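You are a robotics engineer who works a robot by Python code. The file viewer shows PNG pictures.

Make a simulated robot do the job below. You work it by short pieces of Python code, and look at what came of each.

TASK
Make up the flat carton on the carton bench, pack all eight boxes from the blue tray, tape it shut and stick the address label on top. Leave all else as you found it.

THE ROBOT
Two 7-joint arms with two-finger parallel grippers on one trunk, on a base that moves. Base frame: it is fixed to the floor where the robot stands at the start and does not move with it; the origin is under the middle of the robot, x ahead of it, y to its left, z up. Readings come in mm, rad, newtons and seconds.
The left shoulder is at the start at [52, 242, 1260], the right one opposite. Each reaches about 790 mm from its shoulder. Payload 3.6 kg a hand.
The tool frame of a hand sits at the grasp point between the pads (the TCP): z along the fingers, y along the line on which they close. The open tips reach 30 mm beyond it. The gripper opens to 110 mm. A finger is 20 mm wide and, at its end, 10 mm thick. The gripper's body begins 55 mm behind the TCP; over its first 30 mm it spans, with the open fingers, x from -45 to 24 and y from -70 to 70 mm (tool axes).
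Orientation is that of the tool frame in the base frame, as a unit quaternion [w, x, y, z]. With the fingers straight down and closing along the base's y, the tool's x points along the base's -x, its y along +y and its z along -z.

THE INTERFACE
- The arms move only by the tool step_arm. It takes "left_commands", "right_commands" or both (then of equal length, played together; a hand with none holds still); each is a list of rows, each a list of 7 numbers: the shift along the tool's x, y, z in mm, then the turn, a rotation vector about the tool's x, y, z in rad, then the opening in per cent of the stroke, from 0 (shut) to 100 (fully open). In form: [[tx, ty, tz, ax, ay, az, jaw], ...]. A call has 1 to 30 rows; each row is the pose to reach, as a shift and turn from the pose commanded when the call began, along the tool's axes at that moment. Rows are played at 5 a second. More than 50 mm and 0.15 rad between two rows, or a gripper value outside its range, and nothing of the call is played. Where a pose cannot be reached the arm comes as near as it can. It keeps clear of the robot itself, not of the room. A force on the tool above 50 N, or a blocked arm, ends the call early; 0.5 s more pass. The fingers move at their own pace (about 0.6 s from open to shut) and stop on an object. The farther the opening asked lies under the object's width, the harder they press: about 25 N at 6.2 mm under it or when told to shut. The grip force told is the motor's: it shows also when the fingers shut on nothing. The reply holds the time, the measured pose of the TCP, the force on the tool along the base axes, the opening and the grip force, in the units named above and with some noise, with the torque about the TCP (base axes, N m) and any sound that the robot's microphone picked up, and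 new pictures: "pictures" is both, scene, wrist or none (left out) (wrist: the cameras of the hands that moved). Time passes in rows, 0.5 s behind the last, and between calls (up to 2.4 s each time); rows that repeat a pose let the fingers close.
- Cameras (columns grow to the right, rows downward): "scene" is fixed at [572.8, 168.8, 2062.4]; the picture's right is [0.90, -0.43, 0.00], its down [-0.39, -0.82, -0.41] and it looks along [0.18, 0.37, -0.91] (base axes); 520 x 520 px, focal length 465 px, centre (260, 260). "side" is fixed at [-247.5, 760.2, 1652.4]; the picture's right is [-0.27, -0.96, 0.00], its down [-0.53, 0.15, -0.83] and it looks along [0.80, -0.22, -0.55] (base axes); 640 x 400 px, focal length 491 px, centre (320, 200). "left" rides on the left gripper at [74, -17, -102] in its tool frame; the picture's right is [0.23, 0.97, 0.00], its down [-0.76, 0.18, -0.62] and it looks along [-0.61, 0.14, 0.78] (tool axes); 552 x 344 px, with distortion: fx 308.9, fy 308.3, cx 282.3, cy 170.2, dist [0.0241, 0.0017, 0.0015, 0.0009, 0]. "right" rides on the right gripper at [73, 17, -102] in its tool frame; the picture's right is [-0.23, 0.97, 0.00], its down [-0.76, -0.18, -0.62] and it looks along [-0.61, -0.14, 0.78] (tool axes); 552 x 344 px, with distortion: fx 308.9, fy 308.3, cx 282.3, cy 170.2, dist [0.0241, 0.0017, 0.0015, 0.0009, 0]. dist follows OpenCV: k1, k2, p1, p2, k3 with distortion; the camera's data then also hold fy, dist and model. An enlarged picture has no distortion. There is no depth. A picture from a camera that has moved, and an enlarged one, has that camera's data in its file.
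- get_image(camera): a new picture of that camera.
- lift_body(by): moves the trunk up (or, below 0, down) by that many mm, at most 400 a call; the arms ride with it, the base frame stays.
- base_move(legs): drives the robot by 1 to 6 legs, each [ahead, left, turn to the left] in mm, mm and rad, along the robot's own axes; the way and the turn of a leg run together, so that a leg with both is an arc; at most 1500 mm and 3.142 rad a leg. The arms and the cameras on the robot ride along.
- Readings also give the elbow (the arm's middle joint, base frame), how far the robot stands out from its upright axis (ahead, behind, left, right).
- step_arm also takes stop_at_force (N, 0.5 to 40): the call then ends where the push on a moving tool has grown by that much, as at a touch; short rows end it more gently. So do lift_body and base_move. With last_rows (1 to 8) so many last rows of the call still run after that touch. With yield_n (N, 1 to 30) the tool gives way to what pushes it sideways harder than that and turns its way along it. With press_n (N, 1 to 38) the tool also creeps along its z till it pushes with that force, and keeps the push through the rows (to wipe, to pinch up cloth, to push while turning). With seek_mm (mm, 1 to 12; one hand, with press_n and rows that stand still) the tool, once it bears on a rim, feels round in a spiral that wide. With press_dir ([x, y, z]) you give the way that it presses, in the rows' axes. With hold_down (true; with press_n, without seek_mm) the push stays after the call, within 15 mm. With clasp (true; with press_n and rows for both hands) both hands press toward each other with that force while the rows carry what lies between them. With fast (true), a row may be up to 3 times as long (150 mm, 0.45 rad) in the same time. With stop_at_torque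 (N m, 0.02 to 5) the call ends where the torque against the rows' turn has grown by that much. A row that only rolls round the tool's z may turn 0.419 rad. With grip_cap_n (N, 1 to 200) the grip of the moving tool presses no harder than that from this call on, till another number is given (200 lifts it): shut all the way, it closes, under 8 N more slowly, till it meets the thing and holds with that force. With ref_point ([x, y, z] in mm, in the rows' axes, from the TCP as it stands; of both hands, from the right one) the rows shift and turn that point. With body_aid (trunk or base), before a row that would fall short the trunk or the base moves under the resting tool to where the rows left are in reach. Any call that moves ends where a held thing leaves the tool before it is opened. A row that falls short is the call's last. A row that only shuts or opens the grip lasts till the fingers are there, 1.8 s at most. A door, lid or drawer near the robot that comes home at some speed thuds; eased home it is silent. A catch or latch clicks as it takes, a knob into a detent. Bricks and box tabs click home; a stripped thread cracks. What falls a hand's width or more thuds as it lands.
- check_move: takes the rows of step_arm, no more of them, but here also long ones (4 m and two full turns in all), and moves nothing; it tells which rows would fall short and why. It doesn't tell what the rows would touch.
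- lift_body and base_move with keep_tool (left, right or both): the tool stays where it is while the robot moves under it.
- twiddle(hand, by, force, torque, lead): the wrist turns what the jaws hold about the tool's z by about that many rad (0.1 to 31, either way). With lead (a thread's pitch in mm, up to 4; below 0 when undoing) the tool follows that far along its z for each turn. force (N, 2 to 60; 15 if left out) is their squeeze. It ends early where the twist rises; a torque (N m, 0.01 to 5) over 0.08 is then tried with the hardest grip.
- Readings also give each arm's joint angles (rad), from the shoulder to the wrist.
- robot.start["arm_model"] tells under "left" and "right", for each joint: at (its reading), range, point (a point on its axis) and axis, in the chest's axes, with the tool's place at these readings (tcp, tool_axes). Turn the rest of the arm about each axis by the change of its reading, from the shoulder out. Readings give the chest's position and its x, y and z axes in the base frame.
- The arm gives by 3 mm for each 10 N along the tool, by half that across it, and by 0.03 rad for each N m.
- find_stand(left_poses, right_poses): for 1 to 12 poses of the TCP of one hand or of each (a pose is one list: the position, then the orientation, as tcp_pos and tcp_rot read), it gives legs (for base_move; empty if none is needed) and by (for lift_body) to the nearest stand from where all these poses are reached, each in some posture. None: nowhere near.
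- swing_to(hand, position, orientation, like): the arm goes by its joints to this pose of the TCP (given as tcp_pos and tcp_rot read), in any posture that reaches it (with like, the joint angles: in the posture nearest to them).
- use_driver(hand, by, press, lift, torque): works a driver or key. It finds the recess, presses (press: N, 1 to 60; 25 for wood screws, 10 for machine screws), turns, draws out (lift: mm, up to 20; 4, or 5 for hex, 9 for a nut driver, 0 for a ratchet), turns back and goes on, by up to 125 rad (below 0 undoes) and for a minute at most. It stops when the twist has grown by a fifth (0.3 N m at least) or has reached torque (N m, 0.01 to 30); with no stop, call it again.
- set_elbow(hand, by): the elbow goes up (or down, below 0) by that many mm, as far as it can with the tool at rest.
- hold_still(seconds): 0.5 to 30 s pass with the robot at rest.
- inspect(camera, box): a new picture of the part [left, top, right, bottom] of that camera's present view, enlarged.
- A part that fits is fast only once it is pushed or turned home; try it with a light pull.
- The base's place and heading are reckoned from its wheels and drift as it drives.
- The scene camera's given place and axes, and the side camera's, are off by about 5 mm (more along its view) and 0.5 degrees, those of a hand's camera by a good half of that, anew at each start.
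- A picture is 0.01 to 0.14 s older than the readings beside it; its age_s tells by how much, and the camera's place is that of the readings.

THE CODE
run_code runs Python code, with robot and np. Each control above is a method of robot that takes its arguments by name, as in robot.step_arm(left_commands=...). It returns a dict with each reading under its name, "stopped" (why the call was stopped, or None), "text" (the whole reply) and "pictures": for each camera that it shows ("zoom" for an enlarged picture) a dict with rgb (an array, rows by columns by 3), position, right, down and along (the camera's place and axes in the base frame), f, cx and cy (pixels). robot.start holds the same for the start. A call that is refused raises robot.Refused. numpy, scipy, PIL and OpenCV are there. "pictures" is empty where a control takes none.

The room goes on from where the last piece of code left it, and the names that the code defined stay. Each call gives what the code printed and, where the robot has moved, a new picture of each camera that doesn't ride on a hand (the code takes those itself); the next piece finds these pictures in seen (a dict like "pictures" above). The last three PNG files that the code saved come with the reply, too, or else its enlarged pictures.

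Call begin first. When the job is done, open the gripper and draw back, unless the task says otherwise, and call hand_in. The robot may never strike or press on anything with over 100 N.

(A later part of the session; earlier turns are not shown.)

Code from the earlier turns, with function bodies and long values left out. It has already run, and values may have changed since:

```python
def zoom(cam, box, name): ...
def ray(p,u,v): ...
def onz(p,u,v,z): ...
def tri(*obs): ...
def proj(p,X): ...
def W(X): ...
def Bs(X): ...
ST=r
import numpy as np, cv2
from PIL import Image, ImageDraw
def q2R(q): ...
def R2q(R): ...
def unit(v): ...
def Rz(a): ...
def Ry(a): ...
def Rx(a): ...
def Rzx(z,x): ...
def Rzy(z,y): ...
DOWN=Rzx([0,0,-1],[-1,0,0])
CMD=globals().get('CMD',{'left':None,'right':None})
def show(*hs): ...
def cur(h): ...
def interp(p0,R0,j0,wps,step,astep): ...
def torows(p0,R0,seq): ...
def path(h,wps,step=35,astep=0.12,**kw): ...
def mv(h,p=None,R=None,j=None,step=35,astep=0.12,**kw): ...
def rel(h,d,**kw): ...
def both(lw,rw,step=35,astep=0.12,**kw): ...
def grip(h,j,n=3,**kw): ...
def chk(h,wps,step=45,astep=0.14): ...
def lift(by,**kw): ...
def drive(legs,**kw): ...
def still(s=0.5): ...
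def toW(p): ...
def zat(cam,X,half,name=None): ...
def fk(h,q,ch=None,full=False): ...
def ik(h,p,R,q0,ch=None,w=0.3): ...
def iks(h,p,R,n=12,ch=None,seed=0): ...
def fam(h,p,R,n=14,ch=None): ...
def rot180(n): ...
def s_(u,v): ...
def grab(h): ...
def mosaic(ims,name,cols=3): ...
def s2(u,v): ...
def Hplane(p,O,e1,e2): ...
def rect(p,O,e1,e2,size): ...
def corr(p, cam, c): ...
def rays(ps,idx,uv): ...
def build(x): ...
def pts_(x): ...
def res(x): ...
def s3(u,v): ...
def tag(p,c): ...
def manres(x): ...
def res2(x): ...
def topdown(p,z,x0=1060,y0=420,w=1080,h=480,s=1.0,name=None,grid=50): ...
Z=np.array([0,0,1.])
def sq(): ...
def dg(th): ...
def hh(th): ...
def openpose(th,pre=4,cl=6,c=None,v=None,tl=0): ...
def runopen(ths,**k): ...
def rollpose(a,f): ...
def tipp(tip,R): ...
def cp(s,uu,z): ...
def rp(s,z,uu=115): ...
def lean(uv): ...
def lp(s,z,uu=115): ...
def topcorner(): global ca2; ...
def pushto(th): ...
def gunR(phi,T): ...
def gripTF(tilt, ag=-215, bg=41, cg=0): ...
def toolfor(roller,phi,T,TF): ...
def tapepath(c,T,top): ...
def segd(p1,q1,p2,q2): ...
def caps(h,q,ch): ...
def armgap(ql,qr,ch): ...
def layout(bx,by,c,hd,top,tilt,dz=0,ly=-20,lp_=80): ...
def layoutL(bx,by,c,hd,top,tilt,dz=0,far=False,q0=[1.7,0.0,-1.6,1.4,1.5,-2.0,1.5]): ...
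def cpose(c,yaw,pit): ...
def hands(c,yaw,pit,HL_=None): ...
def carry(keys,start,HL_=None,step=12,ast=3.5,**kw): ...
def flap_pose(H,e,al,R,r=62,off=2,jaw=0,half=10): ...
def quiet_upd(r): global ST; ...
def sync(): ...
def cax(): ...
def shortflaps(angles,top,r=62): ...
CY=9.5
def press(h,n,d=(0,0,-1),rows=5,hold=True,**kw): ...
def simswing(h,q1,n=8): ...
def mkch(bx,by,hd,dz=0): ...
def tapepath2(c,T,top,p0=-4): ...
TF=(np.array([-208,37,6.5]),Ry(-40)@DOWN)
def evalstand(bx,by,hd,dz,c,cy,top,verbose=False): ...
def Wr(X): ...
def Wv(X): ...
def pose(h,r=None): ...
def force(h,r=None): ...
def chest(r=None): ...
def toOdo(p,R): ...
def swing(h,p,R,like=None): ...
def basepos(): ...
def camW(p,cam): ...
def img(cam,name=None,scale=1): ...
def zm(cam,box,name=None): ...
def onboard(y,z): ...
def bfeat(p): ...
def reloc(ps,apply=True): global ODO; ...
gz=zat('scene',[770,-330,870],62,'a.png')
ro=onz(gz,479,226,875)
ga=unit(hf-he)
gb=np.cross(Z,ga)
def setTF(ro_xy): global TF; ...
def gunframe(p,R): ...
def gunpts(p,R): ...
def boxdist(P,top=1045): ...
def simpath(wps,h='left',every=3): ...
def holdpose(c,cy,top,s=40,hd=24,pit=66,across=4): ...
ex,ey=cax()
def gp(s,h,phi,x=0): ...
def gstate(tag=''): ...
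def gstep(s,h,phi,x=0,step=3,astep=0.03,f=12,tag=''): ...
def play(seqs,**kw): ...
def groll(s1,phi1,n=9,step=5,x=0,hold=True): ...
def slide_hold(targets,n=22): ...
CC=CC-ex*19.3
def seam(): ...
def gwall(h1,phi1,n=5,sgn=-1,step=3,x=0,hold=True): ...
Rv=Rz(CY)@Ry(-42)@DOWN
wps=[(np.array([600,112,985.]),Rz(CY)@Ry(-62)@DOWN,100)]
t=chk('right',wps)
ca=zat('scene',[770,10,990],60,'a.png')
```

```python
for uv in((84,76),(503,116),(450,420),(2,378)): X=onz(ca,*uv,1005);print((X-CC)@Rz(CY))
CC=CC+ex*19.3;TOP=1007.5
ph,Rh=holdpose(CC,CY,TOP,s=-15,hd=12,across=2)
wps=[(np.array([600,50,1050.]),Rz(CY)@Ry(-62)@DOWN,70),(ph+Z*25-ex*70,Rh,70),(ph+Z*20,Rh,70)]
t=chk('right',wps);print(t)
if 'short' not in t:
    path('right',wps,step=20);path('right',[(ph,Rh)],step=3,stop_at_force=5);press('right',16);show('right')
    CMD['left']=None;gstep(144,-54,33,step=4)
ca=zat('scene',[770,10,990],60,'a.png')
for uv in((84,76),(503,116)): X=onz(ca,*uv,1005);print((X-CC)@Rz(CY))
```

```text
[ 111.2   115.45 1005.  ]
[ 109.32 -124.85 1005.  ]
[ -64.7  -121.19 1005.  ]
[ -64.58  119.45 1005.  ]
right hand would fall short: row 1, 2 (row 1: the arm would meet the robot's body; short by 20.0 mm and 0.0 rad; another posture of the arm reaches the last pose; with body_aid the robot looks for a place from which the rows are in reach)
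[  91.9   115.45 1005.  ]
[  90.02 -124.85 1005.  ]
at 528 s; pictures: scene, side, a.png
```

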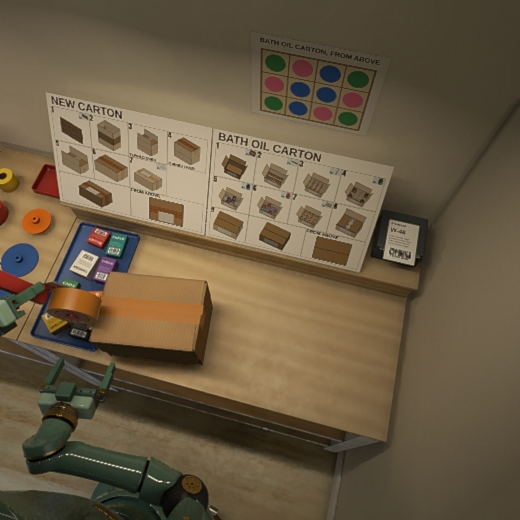

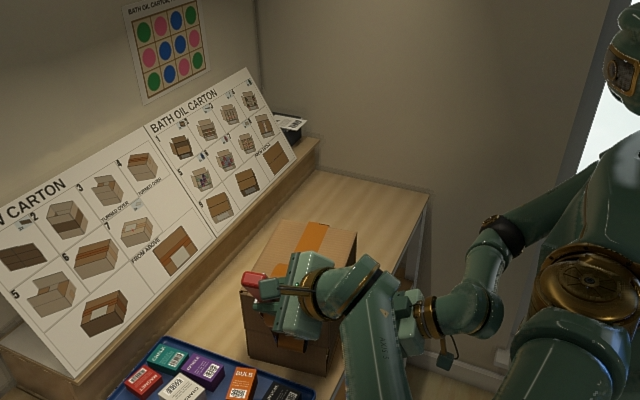

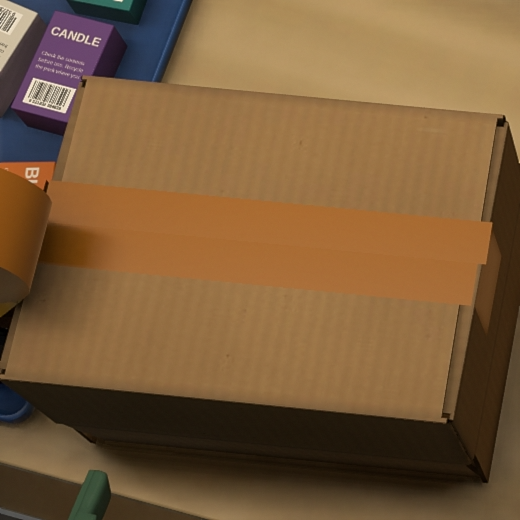

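```python
import inspect as _i
show()
print(CC,CY,TOP)
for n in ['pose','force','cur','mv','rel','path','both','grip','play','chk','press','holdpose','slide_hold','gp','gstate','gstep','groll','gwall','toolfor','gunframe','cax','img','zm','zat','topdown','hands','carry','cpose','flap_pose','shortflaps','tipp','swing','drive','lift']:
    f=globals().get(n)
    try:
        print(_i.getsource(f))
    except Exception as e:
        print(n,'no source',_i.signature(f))
```

```text
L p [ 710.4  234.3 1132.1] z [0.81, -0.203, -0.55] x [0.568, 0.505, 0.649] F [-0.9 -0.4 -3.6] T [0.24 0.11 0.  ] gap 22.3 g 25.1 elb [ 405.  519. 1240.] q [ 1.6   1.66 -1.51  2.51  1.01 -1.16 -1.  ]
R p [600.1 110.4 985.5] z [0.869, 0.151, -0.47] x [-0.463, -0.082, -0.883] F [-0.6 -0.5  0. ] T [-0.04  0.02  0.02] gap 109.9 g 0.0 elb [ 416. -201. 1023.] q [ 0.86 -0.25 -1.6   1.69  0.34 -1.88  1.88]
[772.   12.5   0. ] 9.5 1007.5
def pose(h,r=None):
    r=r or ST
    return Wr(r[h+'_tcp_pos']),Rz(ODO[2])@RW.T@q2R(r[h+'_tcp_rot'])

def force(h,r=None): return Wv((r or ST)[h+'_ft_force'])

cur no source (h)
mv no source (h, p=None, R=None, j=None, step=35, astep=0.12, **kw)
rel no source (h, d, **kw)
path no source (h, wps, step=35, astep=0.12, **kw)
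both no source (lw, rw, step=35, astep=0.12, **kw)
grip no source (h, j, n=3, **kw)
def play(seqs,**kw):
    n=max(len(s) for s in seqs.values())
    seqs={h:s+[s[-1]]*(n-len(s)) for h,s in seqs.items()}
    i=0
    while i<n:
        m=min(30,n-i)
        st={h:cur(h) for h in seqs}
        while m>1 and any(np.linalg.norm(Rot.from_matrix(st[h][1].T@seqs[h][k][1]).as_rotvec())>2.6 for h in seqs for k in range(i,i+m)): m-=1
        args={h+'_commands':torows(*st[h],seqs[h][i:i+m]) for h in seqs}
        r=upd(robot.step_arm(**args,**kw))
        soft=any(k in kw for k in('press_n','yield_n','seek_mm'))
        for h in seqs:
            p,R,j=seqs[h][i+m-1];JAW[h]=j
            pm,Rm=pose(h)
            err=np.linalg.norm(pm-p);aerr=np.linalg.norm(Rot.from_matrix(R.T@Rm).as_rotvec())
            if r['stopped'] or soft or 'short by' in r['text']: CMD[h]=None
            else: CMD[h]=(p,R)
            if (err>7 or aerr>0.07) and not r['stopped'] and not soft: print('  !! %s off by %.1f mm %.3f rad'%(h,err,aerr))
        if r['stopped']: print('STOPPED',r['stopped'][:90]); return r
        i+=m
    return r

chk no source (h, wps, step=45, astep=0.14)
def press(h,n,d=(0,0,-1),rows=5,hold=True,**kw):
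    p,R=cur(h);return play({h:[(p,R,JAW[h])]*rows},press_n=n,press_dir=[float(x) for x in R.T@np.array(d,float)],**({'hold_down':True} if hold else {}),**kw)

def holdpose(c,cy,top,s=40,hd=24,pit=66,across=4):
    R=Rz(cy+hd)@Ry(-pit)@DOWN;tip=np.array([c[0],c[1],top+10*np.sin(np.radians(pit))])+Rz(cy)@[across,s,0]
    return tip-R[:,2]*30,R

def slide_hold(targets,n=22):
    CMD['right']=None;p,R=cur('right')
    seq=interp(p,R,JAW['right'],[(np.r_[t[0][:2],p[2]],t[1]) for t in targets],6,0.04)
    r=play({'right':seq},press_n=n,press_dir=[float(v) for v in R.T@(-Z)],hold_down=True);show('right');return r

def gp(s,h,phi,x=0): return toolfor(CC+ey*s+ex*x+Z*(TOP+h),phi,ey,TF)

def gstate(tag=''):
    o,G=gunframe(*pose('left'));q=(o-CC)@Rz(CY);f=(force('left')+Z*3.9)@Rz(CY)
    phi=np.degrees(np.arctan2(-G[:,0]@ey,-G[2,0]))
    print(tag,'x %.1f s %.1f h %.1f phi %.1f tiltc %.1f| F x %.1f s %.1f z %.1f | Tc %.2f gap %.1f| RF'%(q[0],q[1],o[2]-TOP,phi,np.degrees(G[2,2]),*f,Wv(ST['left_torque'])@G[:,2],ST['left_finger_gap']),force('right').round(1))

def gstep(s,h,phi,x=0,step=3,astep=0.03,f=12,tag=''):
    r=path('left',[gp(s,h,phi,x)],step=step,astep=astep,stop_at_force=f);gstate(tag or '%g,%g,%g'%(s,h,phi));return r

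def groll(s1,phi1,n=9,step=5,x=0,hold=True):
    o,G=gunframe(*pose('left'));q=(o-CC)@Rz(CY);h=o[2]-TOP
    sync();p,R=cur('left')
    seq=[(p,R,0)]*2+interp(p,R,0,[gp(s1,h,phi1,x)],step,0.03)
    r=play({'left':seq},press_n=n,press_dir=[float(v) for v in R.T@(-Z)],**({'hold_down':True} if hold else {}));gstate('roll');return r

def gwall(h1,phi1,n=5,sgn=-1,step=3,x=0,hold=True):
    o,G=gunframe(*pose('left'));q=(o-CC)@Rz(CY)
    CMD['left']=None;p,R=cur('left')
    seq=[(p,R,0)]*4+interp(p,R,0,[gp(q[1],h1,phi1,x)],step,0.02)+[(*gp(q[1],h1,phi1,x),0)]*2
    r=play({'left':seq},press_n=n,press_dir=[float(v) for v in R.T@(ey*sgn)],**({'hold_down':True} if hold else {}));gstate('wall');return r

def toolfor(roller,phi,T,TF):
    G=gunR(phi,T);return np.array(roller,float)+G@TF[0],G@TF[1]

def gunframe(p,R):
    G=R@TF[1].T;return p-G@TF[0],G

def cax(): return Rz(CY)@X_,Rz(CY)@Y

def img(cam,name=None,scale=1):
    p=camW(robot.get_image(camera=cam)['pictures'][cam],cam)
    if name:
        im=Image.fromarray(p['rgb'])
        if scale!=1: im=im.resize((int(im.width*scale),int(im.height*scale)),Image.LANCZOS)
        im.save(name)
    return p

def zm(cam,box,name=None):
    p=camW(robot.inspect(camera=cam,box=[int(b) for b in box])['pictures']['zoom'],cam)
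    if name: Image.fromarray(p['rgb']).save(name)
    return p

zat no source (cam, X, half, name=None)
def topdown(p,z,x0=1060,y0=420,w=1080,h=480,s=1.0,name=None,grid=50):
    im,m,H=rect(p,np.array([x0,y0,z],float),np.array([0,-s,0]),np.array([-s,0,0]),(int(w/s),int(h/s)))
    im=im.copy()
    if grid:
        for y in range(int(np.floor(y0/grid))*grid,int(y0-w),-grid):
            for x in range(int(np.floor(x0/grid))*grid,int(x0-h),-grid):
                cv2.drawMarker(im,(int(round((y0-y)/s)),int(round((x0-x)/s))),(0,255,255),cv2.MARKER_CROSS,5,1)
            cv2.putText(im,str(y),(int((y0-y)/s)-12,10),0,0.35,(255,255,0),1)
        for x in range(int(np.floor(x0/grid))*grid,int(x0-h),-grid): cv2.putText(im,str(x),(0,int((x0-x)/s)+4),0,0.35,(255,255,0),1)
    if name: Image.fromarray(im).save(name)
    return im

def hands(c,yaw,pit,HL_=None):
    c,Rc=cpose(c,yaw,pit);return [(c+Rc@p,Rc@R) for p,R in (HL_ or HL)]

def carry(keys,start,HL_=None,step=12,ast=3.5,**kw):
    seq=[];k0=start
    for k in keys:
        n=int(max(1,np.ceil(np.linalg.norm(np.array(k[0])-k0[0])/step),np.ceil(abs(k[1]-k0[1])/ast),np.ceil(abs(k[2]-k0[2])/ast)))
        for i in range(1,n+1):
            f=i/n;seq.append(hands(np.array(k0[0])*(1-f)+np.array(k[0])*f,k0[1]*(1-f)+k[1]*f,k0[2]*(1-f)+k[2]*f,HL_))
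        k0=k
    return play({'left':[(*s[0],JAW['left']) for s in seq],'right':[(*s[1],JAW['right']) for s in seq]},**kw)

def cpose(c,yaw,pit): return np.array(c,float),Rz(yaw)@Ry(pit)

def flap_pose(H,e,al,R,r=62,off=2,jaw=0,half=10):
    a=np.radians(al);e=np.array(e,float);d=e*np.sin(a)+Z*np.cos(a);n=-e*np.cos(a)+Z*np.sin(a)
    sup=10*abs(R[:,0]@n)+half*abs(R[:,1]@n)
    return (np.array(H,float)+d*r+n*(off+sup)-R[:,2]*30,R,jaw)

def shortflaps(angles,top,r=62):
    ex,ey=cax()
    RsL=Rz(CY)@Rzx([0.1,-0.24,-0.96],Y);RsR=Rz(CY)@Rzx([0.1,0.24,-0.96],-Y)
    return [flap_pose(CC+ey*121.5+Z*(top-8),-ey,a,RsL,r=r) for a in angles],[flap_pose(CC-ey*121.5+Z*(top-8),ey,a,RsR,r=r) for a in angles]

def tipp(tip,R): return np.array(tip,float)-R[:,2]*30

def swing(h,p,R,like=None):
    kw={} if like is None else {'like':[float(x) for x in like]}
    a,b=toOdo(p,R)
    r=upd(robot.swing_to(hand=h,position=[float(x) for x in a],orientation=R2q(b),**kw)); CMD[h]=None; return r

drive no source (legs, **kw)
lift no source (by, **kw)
at 528 s; pictures: none, as the robot has not moved
```

```python
a=img('right','a.png',2);b=img('scene');c=img('side','c.png',1.6)
zat('scene',np.r_[CC[:2],950]+[0,60,0],80,'b.png')
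gstate()
print(TF)
```

```text
x -18.8 s 146.5 h -69.2 phi 31.7 tiltc 0.4| F x -0.9 s -0.2 z 0.3 | Tc -0.25 gap 22.3| RF [-0.6 -0.5  0. ]
(array([-208.15,   31.51,    6.6 ]), array([[-0.77,  0.  ,  0.64],
       [-0.  ,  1.  , -0.  ],
       [-0.64, -0.  , -0.77]]))
at 528 s; pictures: a.png, c.png, b.png
```

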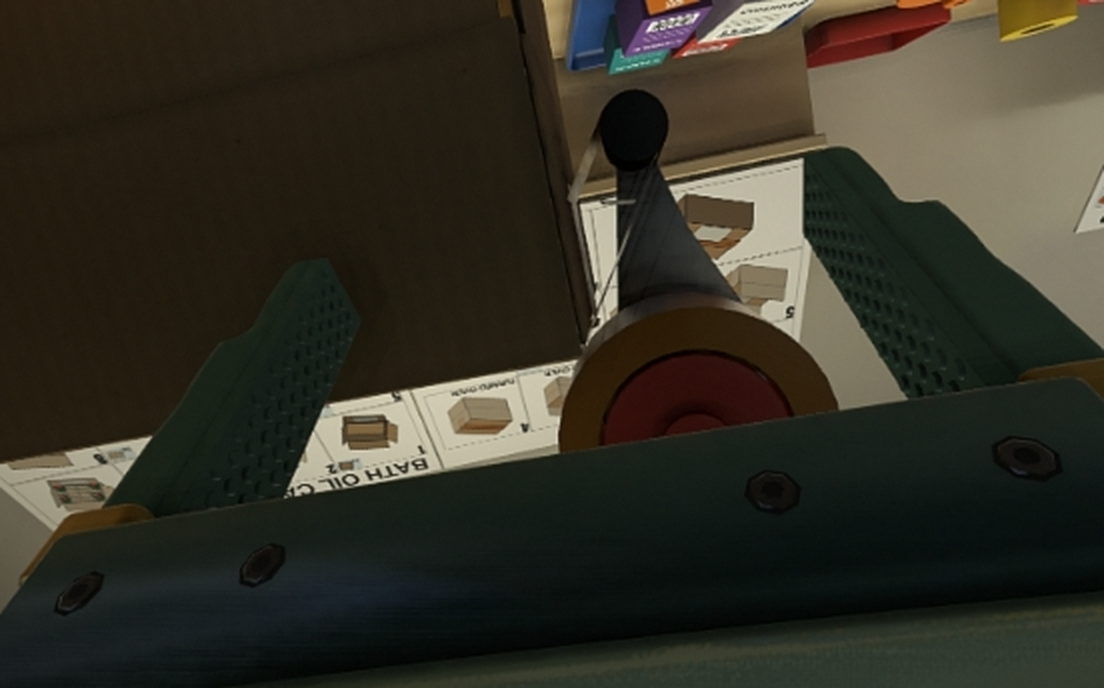

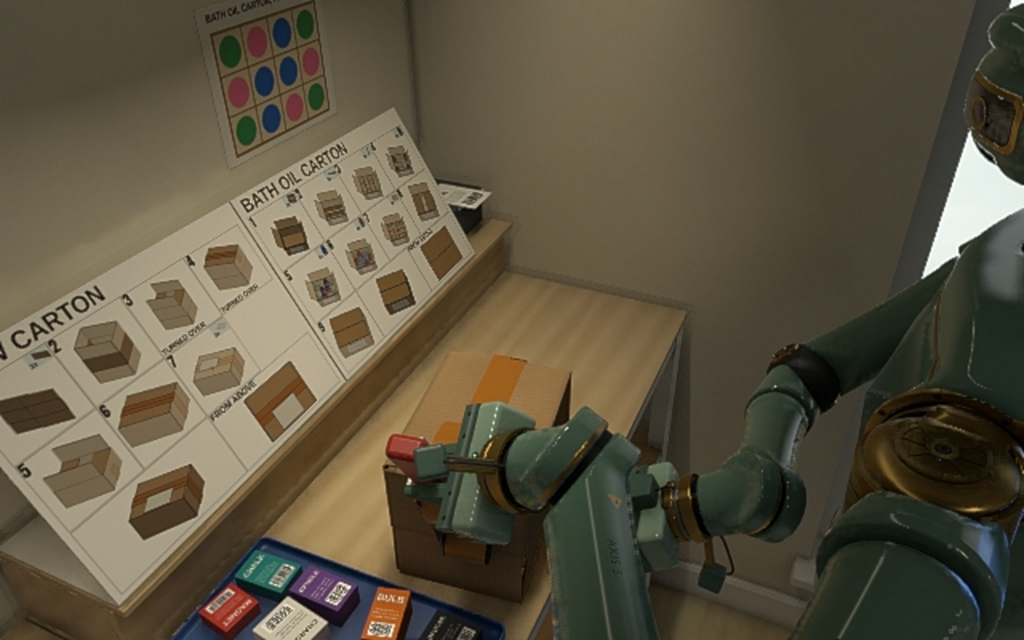

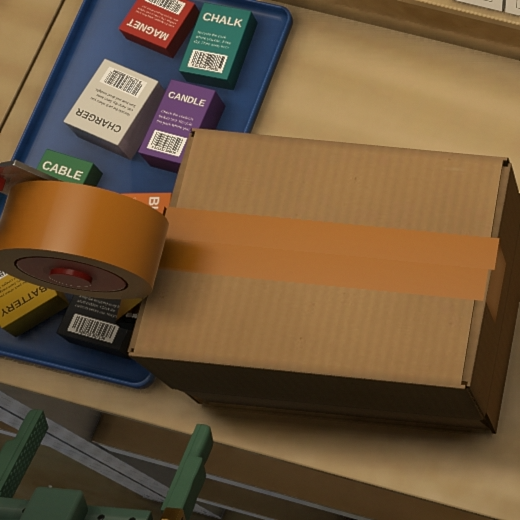

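```python
z=zm('right',[250,25,400,190]);Image.fromarray(z['rgb'][::-1,::-1]).resize((900,int(900*z['rgb'].shape[0]/z['rgb'].shape[1]))).save('a.png')
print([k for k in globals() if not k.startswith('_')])
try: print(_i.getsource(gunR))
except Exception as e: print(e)
```

```text
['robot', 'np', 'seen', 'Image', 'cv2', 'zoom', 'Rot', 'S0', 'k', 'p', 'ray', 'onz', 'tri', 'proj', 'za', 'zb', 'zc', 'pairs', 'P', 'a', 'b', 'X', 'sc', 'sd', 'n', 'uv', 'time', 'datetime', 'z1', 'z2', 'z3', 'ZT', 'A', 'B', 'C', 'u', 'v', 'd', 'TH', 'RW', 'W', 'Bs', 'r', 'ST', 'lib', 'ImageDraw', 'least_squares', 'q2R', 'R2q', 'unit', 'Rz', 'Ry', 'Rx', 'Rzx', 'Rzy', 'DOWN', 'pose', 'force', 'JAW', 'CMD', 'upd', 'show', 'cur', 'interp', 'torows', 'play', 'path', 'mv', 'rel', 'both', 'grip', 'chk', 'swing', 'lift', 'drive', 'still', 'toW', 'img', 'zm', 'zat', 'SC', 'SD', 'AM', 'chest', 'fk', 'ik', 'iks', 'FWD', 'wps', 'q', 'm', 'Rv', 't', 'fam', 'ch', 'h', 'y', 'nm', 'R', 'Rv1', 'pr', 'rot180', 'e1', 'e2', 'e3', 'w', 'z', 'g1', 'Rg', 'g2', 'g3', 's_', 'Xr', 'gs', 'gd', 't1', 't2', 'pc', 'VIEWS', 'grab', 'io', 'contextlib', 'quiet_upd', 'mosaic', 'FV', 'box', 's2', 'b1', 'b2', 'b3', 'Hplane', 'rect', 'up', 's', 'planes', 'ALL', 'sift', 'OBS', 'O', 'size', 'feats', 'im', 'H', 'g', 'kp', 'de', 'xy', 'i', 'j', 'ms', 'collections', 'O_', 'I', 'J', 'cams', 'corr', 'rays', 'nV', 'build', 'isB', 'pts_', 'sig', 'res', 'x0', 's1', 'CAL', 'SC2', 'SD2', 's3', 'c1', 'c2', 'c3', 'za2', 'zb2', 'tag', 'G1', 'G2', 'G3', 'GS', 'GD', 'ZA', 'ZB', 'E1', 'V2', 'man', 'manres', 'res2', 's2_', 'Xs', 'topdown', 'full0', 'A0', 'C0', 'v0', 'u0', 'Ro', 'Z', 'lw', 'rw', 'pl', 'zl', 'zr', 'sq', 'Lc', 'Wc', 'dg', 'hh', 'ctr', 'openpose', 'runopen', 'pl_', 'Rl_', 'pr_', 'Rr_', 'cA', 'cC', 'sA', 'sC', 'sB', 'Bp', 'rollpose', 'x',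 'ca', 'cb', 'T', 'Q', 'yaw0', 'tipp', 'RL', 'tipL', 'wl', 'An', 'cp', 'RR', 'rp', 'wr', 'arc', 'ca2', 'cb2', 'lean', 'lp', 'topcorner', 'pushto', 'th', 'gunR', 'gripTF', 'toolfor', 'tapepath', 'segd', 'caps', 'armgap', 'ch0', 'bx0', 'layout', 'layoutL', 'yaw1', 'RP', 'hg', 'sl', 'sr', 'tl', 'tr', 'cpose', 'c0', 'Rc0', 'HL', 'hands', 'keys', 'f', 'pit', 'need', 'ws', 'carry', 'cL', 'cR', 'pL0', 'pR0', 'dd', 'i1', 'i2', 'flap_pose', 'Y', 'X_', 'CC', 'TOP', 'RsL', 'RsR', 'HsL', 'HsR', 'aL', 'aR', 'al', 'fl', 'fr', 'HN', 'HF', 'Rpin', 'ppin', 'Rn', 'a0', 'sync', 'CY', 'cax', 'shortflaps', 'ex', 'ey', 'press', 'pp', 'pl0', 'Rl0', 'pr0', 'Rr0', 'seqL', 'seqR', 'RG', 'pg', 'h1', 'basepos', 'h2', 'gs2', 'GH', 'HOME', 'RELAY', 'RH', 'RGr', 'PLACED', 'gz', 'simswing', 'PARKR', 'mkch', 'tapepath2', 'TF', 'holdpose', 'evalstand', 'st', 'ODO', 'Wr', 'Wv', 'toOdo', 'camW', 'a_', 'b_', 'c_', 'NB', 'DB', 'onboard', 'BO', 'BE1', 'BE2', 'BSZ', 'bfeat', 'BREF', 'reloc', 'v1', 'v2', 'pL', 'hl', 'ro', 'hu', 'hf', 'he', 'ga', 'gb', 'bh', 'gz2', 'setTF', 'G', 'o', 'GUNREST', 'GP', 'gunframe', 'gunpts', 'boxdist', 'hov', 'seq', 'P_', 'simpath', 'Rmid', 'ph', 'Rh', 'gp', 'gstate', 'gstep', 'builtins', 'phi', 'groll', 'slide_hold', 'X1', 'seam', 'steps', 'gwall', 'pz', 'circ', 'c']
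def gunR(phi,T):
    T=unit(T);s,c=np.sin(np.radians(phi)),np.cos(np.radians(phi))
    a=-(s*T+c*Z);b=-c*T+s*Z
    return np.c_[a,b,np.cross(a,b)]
at 528 s; pictures: a.png
```

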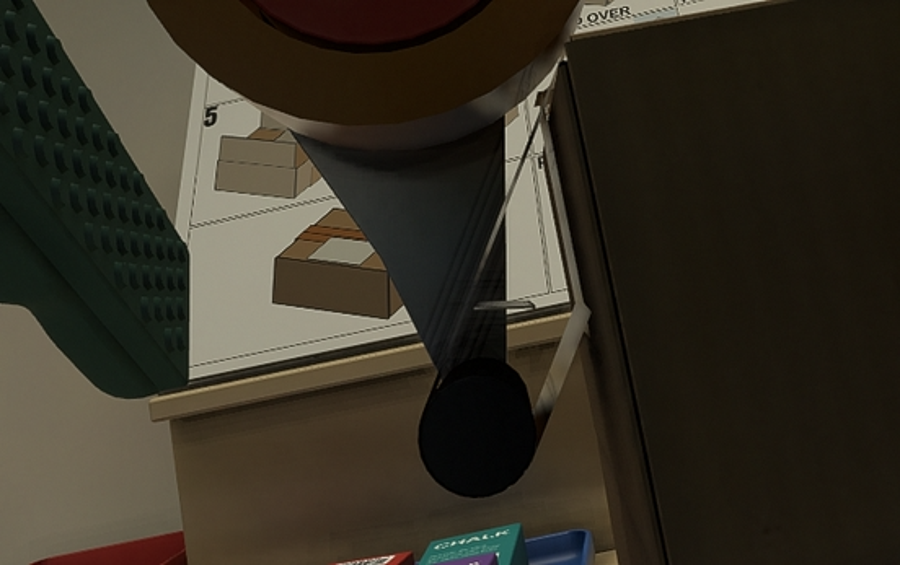

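```python
ex,ey=cax()
p,R=cur('right')
ph,Rh=holdpose(CC,CY,TOP,s=-15,hd=12,across=2)
print(ph)
for wps in ([(np.array([600,20,985.]),R,70),(np.array([620,-10,1070.]),Rh,70),(ph+Z*30,Rh,70)],
            [(np.array([600,40,985.]),R,70),(np.array([615,-20,1000.]),R,70),(np.array([630,-20,1075.]),Rh,70),(ph+Z*30,Rh,70)]):
    r=chk('right',wps)
    print('---')
```

```text
[ 750.95  -12.01 1028.84]
---
---
at 528 s; pictures: scene, side
```

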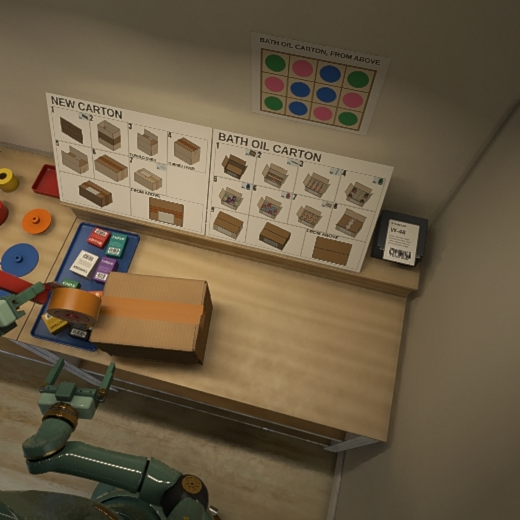

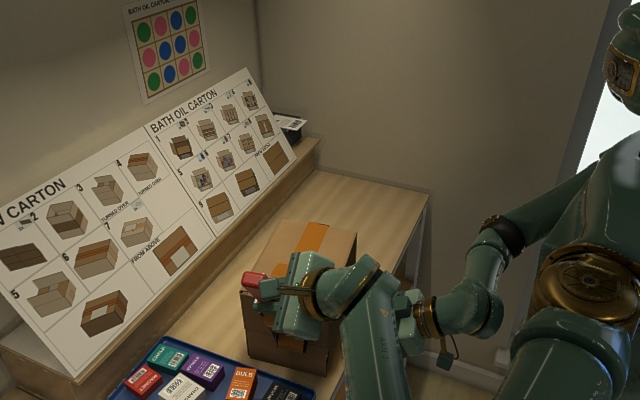

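```python
for wps in ([(np.array([600,20,985.]),R,70),(np.array([620,-10,1070.]),Rh,70),(ph+Z*30,Rh,70)],
            [(np.array([600,40,985.]),R,70),(np.array([615,-20,1000.]),R,70),(np.array([630,-20,1075.]),Rh,70),(ph+Z*30,Rh,70)]):
    r=chk('right',wps)
    print(r if not isinstance(r,dict) else r['text'])
    print('---')
```

```text
right hand would fall short: row 1, 2, 3, 4, 5, 6 (row 1: the arm would meet the robot's body; short by 6.0 mm and 0.0 rad; another posture of the arm reaches the last pose; with body_aid the robot looks for a place from which the rows are in reach)
---
right hand would fall short: row 1, 2, 3, 4, 5, 6 (row 1: the arm would meet the robot's body; short by 12.0 mm and 0.0 rad; another posture of the arm reaches the last pose; with body_aid the robot looks for a place from which the rows are in reach)
---
at 528 s; pictures: scene, side
```

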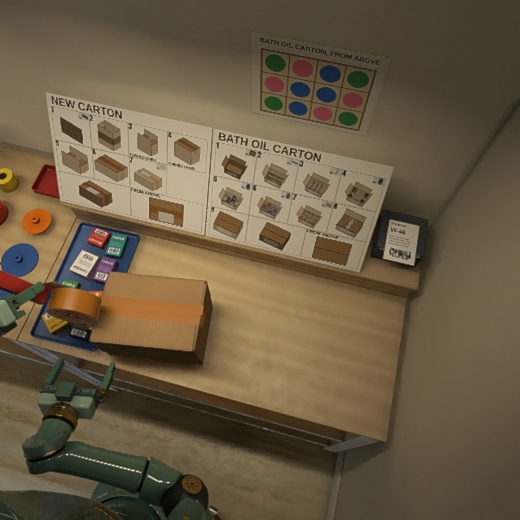

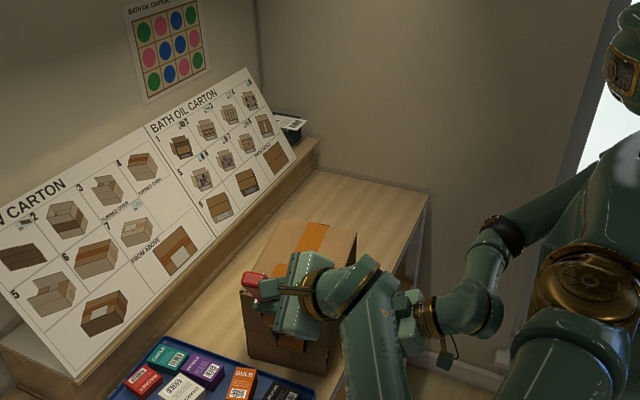

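```python
def Rp(hd,pit): return Rz(hd)@Ry(-pit)@DOWN
opts={
'a':[(np.array([625,80,1000.]),Rp(20,62),70),(np.array([660,40,1070.]),Rh,70),(ph+Z*30,Rh,70)],
'b':[(np.array([620,100,1030.]),Rp(25,55),70),(np.array([670,50,1075.]),Rp(25,55),70),(ph+Z*30,Rh,70)],
'c':[(np.array([610,100,1020.]),Rp(30,50),70),(np.array([630,60,1070.]),Rp(30,50),70),(ph+Z*40,Rp(25,55),70),(ph+Z*30,Rh,70)],
}
for k,w in opts.items(): print(k,chk('right',w))
```

```text
a every row is in reach
b every row is in reach
c every row is in reach
at 528 s; pictures: scene, side
```

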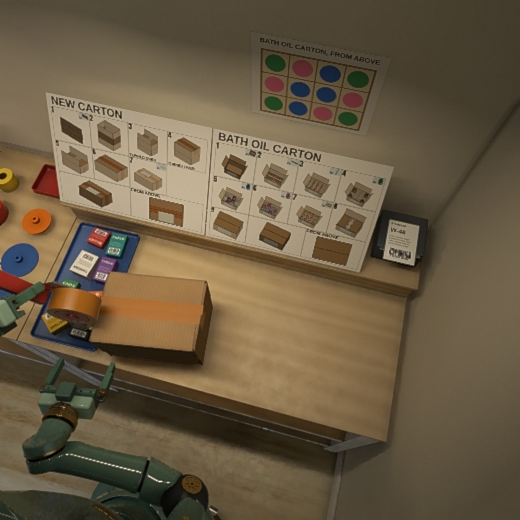

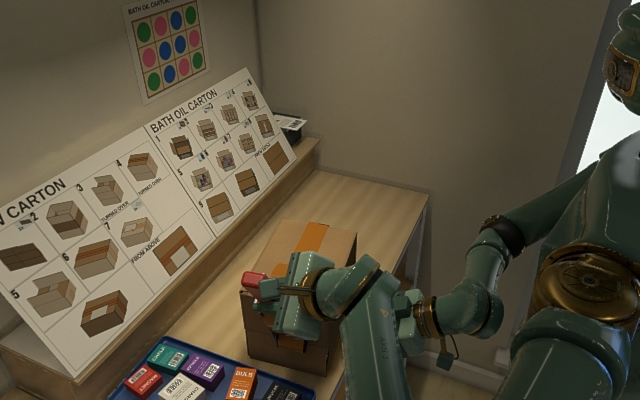

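```python
sync()
gstep(146,-68,32,x=-8,f=5)
gstep(145,-62,32,x=3,f=5)
gstep(143,-56,32,x=3,f=5)
z=zm('right',[250,25,400,190]);Image.fromarray(z['rgb'][::-1,::-1]).resize((900,int(900*z['rgb'].shape[0]/z['rgb'].shape[1]))).save('a.png')
print(ST['text'][-300:])
```

```text
146,-68,32 x -9.4 s 146.6 h -67.5 phi 32.2 tiltc -0.1| F x -0.1 s -0.5 z -0.9 | Tc -0.21 gap 22.2| RF [ 0.4 -0.2  0.7]
145,-62,32 x 2.5 s 145.1 h -60.9 phi 32.2 tiltc -0.2| F x 0.5 s -0.6 z 0.1 | Tc -0.25 gap 22.2| RF [-0.7 -0.7  0.3]
143,-56,32 x 1.0 s 143.4 h -54.5 phi 32.1 tiltc -0.1| F x 0.5 s 0.2 z -0.8 | Tc -0.25 gap 22.2| RF [-0.4 -0.5  0. ]
]
trunk travel left (down, up): [-354.0, 409.0]
robot x, y, heading: [132.4, 152.2, 0.605]
stands out: [483.0, 324.0, 622.0, 306.0]
chest position: [162.8, 175.9, 1240.3]
chest axes: [[0.8191, 0.5643, -0.1034], [-0.5674, 0.8234, -0.0004], [0.0849, 0.059, 0.9946]]
stops so far: 1, the hardest at 51 N
at 532 s; pictures: scene, side, a.png
```

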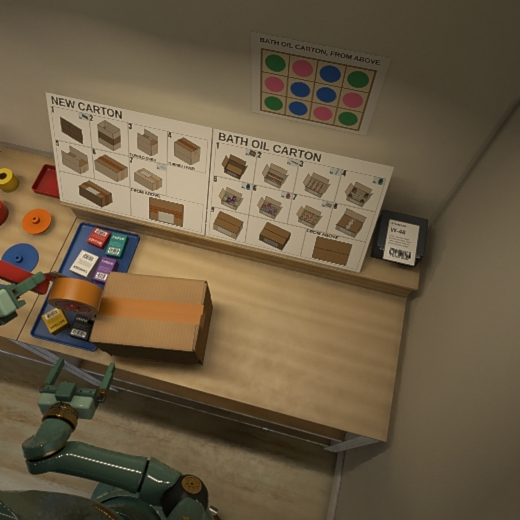

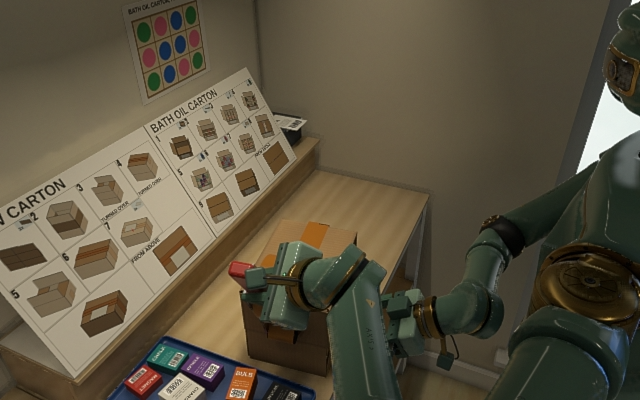

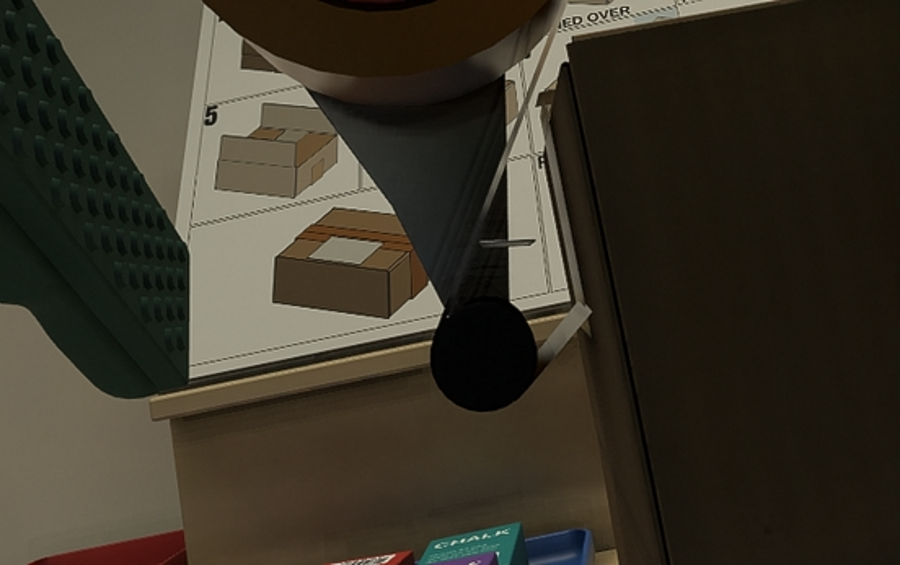

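```python
pr_=img('right')
z=zm('right',[230,0,430,230])
o,G=gunframe(*pose('left'));xg=((o-CC)@Rz(CY))[0]
def sideview(p,x,s0=230,h0=130,w=200,hh=230,sc=0.25):
    im,m,H=rect(p,CC+ex*x+ey*s0+Z*(TOP+h0),-ey*sc,-Z*sc,(int(w/sc),int(hh/sc)))
    im=im.copy()
    im=np.clip((im/255.)**0.6*255,0,255).astype(np.uint8)
    for s in range(s0-s0%20,s0-w,-20):
        for h in range(h0-h0%20,h0-hh,-20):
            cv2.drawMarker(im,(int((s0-s)/sc),int((h0-h)/sc)),(0,255,255),cv2.MARKER_CROSS,7,1)
        cv2.putText(im,str(s),(int((s0-s)/sc)-12,12),0,0.4,(255,255,0),1)
    for h in range(h0-h0%20,h0-hh,-20): cv2.putText(im,str(h),(0,int((h0-h)/sc)+4),0,0.4,(255,255,0),1)
    return im
Image.fromarray(sideview(z,xg-25)).save('a.png')
print(((z['position']-CC)@Rz(CY)),z['position'][2]-TOP)
```

```text
[-275.88  140.46  967.89] -39.61276872421138
at 532 s; pictures: a.png
```

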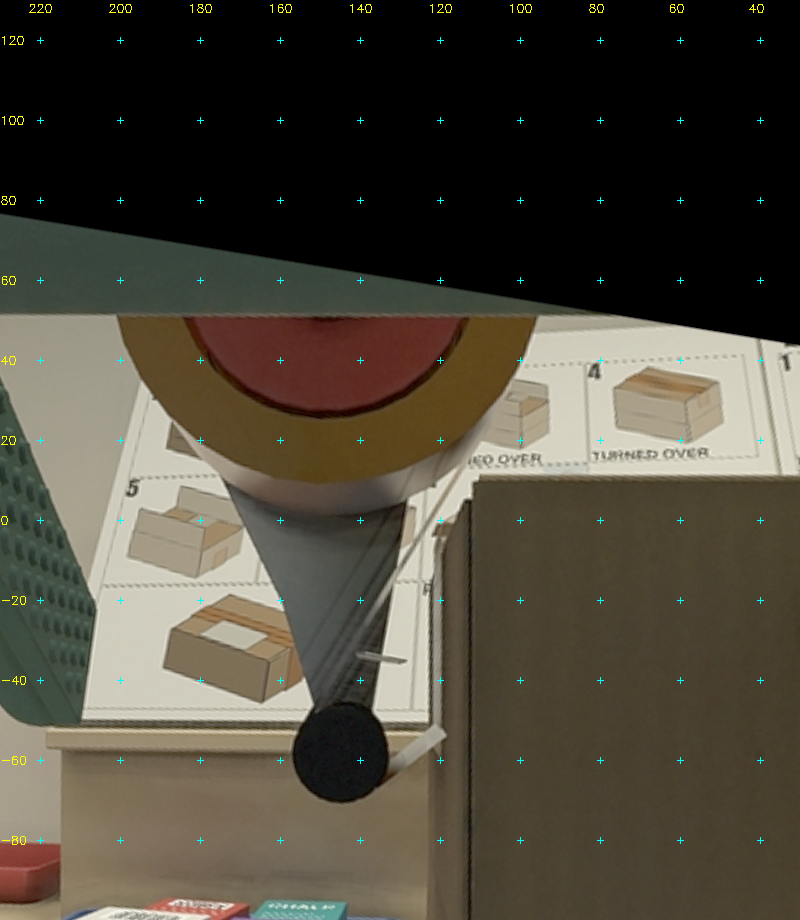

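```python
def sv(name=None):
    z=zm('right',[230,0,430,230]);o,G=gunframe(*pose('left'));xg=((o-CC)@Rz(CY))[0]
    im=sideview(z,xg-25,s0=200,h0=60,w=120,hh=160,sc=0.25)
    if name: Image.fromarray(im).save(name)
    return im
ims=[]
for s,h,phi in [(141,-60,38),(138,-65,39),(135,-69,39)]:
    r=gstep(s,h,phi,x=3,f=4);ims.append(sv())
    if r['stopped']: break
Image.fromarray(np.hstack(ims)).save('a.png')
```

```text
141,-60,38 x 3.1 s 143.0 h -60.2 phi 37.9 tiltc -0.1| F x 0.8 s 0.2 z 0.1 | Tc -0.30 gap 22.2| RF [ 0.2 -0.2 -0.2]
138,-65,39 x 2.1 s 141.6 h -64.1 phi 38.8 tiltc -0.1| F x -0.5 s 0.4 z -0.4 | Tc -0.30 gap 22.2| RF [-0.1  0.4 -0.3]
135,-69,39 x 1.8 s 136.3 h -68.4 phi 38.7 tiltc -0.1| F x -0.4 s -0.5 z 0.3 | Tc -0.33 gap 22.2| RF [-0.9 -0.6  0.8]
at 536 s; pictures: scene, side, a.png
```

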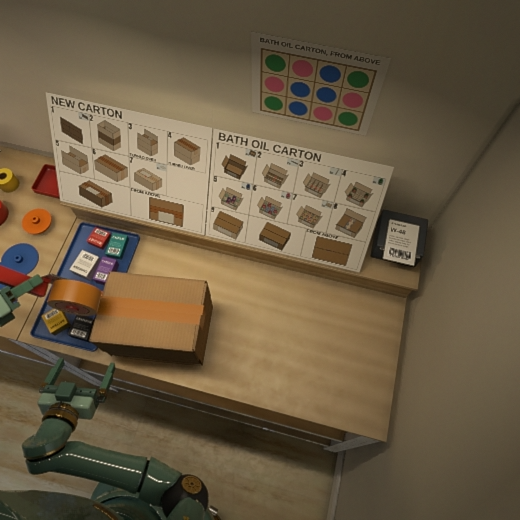

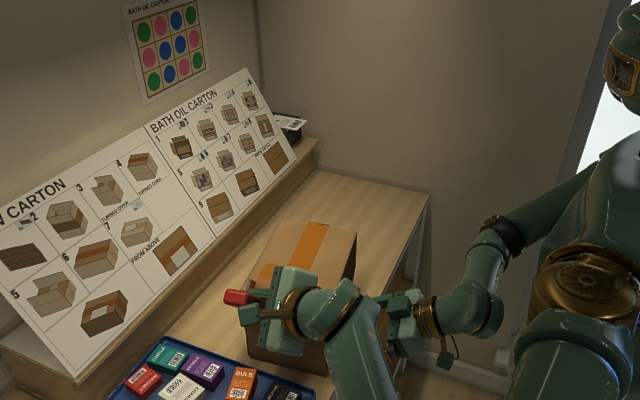

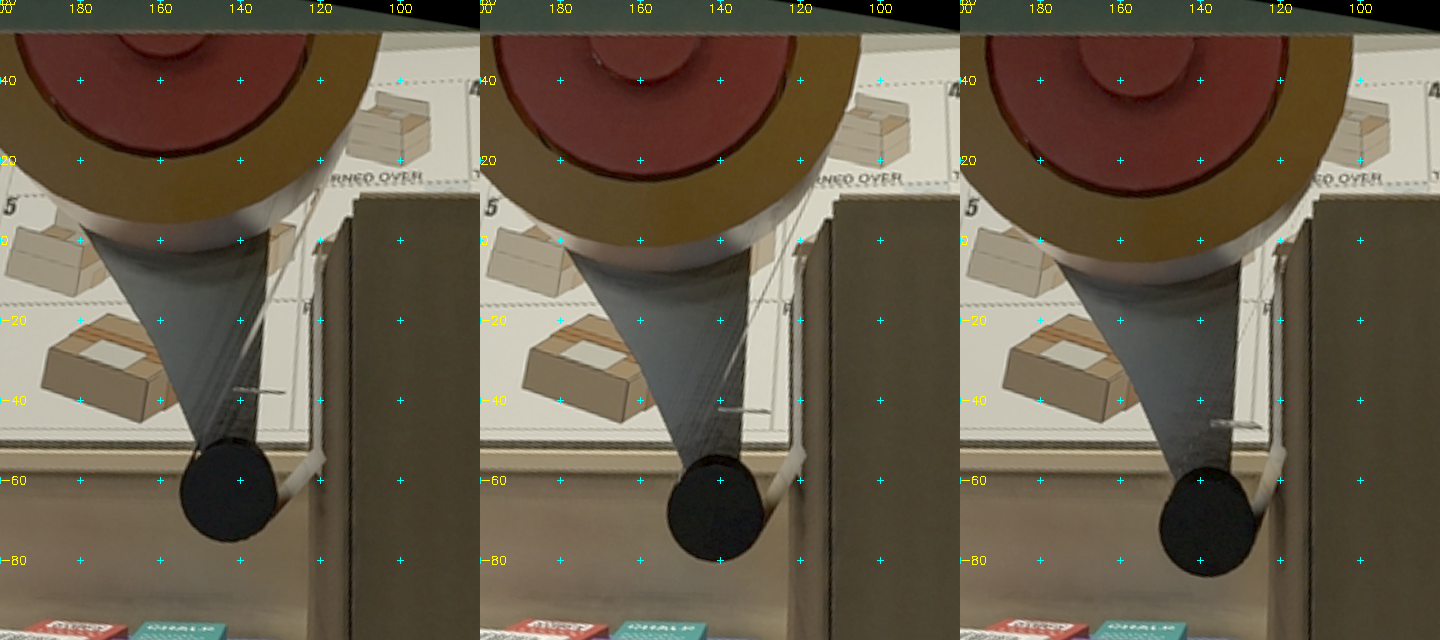

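```python
ims=[]
for s,h,phi in [(133,-72,39),(131,-75,39)]:
    r=gstep(s,h,phi,x=3,f=4);ims.append(sv());print([l for l in r['text'].split('\n') if 'ound' in l or 'hear' in l])
    if r['stopped']: break
Image.fromarray(np.hstack(ims)).save('a.png')
```

```text
133,-72,39 x 2.8 s 134.5 h -70.5 phi 38.7 tiltc -0.1| F x 0.1 s 1.1 z 0.3 | Tc -0.31 gap 22.2| RF [-0.6  0.1  0.5]
[]
131,-75,39 x 3.0 s 131.5 h -73.6 phi 38.9 tiltc -0.2| F x -0.6 s 0.4 z 0.7 | Tc -0.30 gap 22.2| RF [0.4 0.3 0.2]
[]
at 537 s; pictures: scene, side, a.png
```

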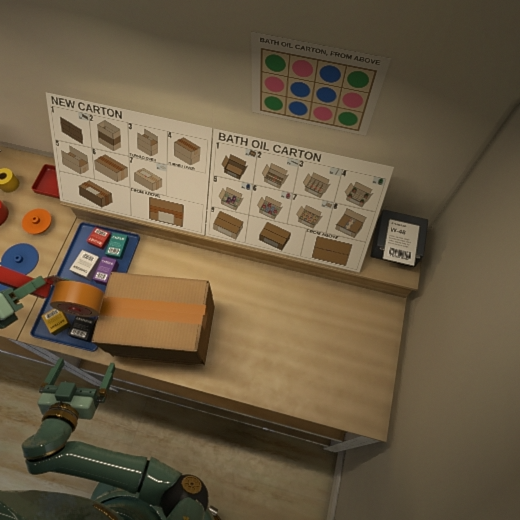

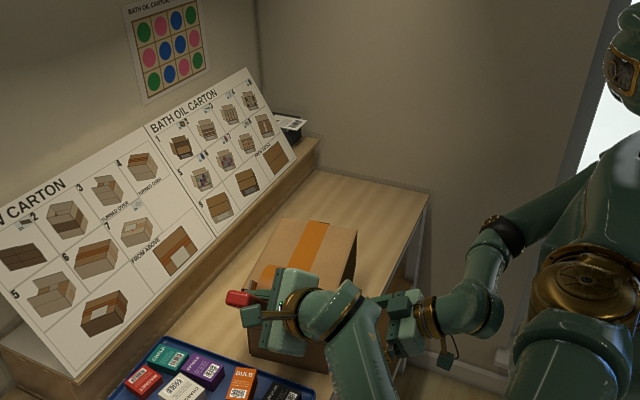

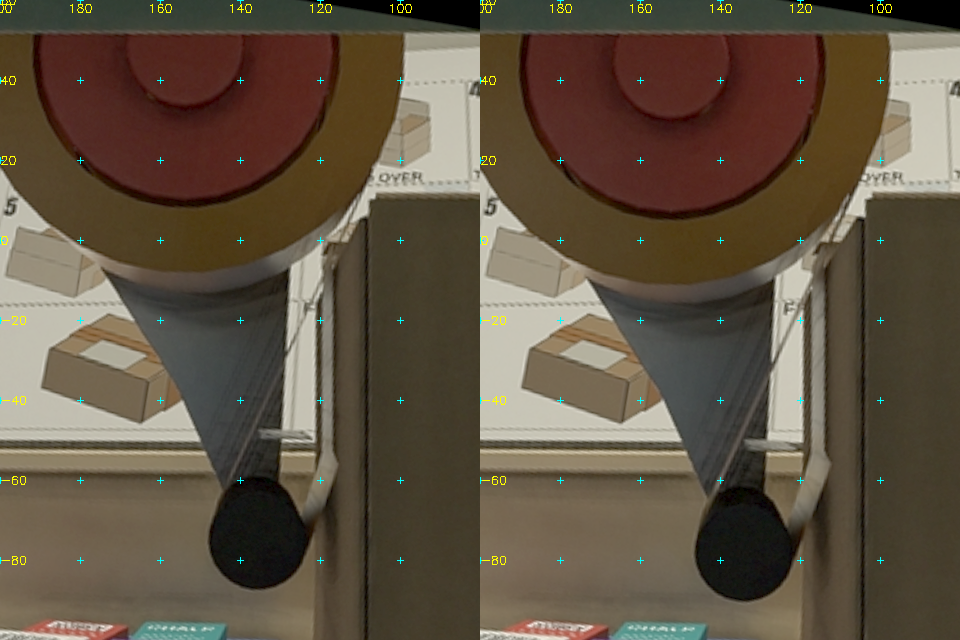

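```python
gstep(135,-63,34,x=3,f=4);sv('a.png')
print(chk('right',opts['b']))
```

```text
135,-63,34 x 1.6 s 135.8 h -62.2 phi 34.0 tiltc -0.4| F x 0.1 s -0.3 z 0.6 | Tc -0.30 gap 22.2| RF [-1.  -0.5 -1.2]
every row is in reach
at 539 s; pictures: scene, side, a.png
```

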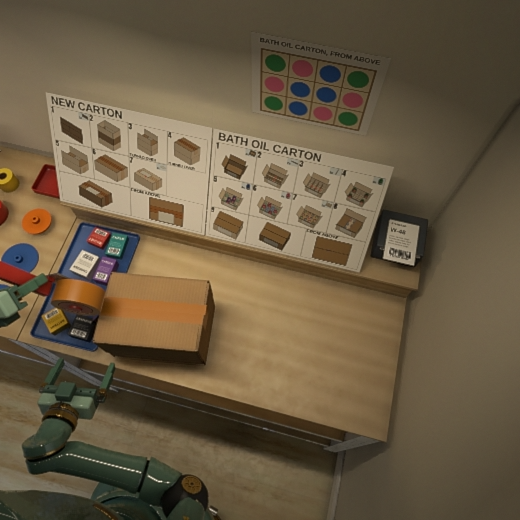

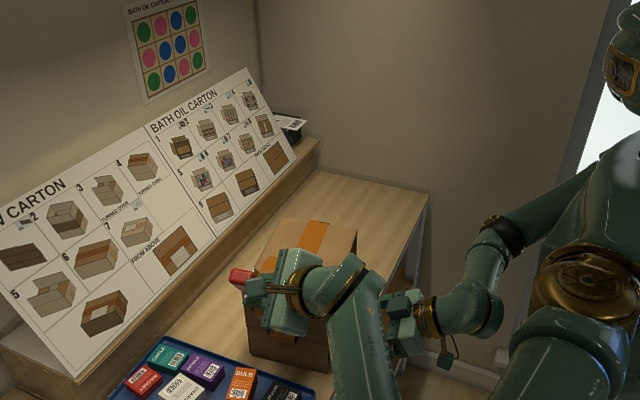

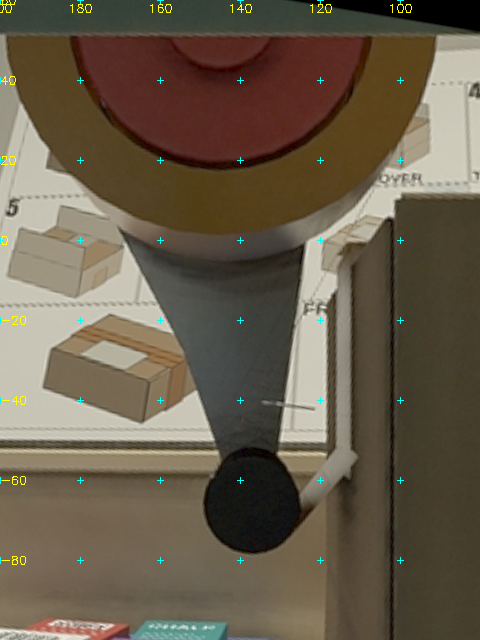

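```python
CC=CC-ey*10
ph,Rh=holdpose(CC,CY,TOP,s=-5,hd=12,across=3)
w=[(np.array([620,100,1030.]),Rp(25,55),70),(np.array([670,50,1075.]),Rp(25,55),70),(ph+Z*25,Rh,70)]
print(chk('right',w))
r=path('right',w,step=25,astep=0.08,stop_at_force=8)
if not r['stopped']:
    r=path('right',[(ph-Z*6,Rh,70)],step=4,stop_at_force=5)
    press('right',18)
show();gstate()
```

```text
every row is in reach
STOPPED stopped in row 8 (right hand): the force on the tool changed by as much as was asked; the 
L p [ 726.8  234.3 1136.3] z [0.819, -0.226, -0.528] x [0.558, 0.531, 0.638] F [ 0.1 -0.  -3.2] T [ 0.23  0.05 -0.01] gap 22.2 g 25.3 elb [ 409.  516. 1244.] q [ 1.57  1.64 -1.49  2.45  0.98 -1.09 -1.01]
R p [ 749.8  -11.4 1029. ] z [0.861, 0.337, -0.382] x [-0.355, -0.142, -0.924] F [-0.  -0.6 18.1] T [ 0.13 -0.43  0.  ] gap 76.9 g 0.1 elb [ 446. -332. 1075.] q [ 1.09  0.12 -1.36  1.65  0.36 -1.1   1.33]
 x -0.8 s 145.7 h -61.2 phi 34.1 tiltc -0.2| F x 0.1 s -0.0 z 0.7 | Tc -0.24 gap 22.2| RF [-0.  -0.6 18.1]
at 553 s; pictures: scene, side
```

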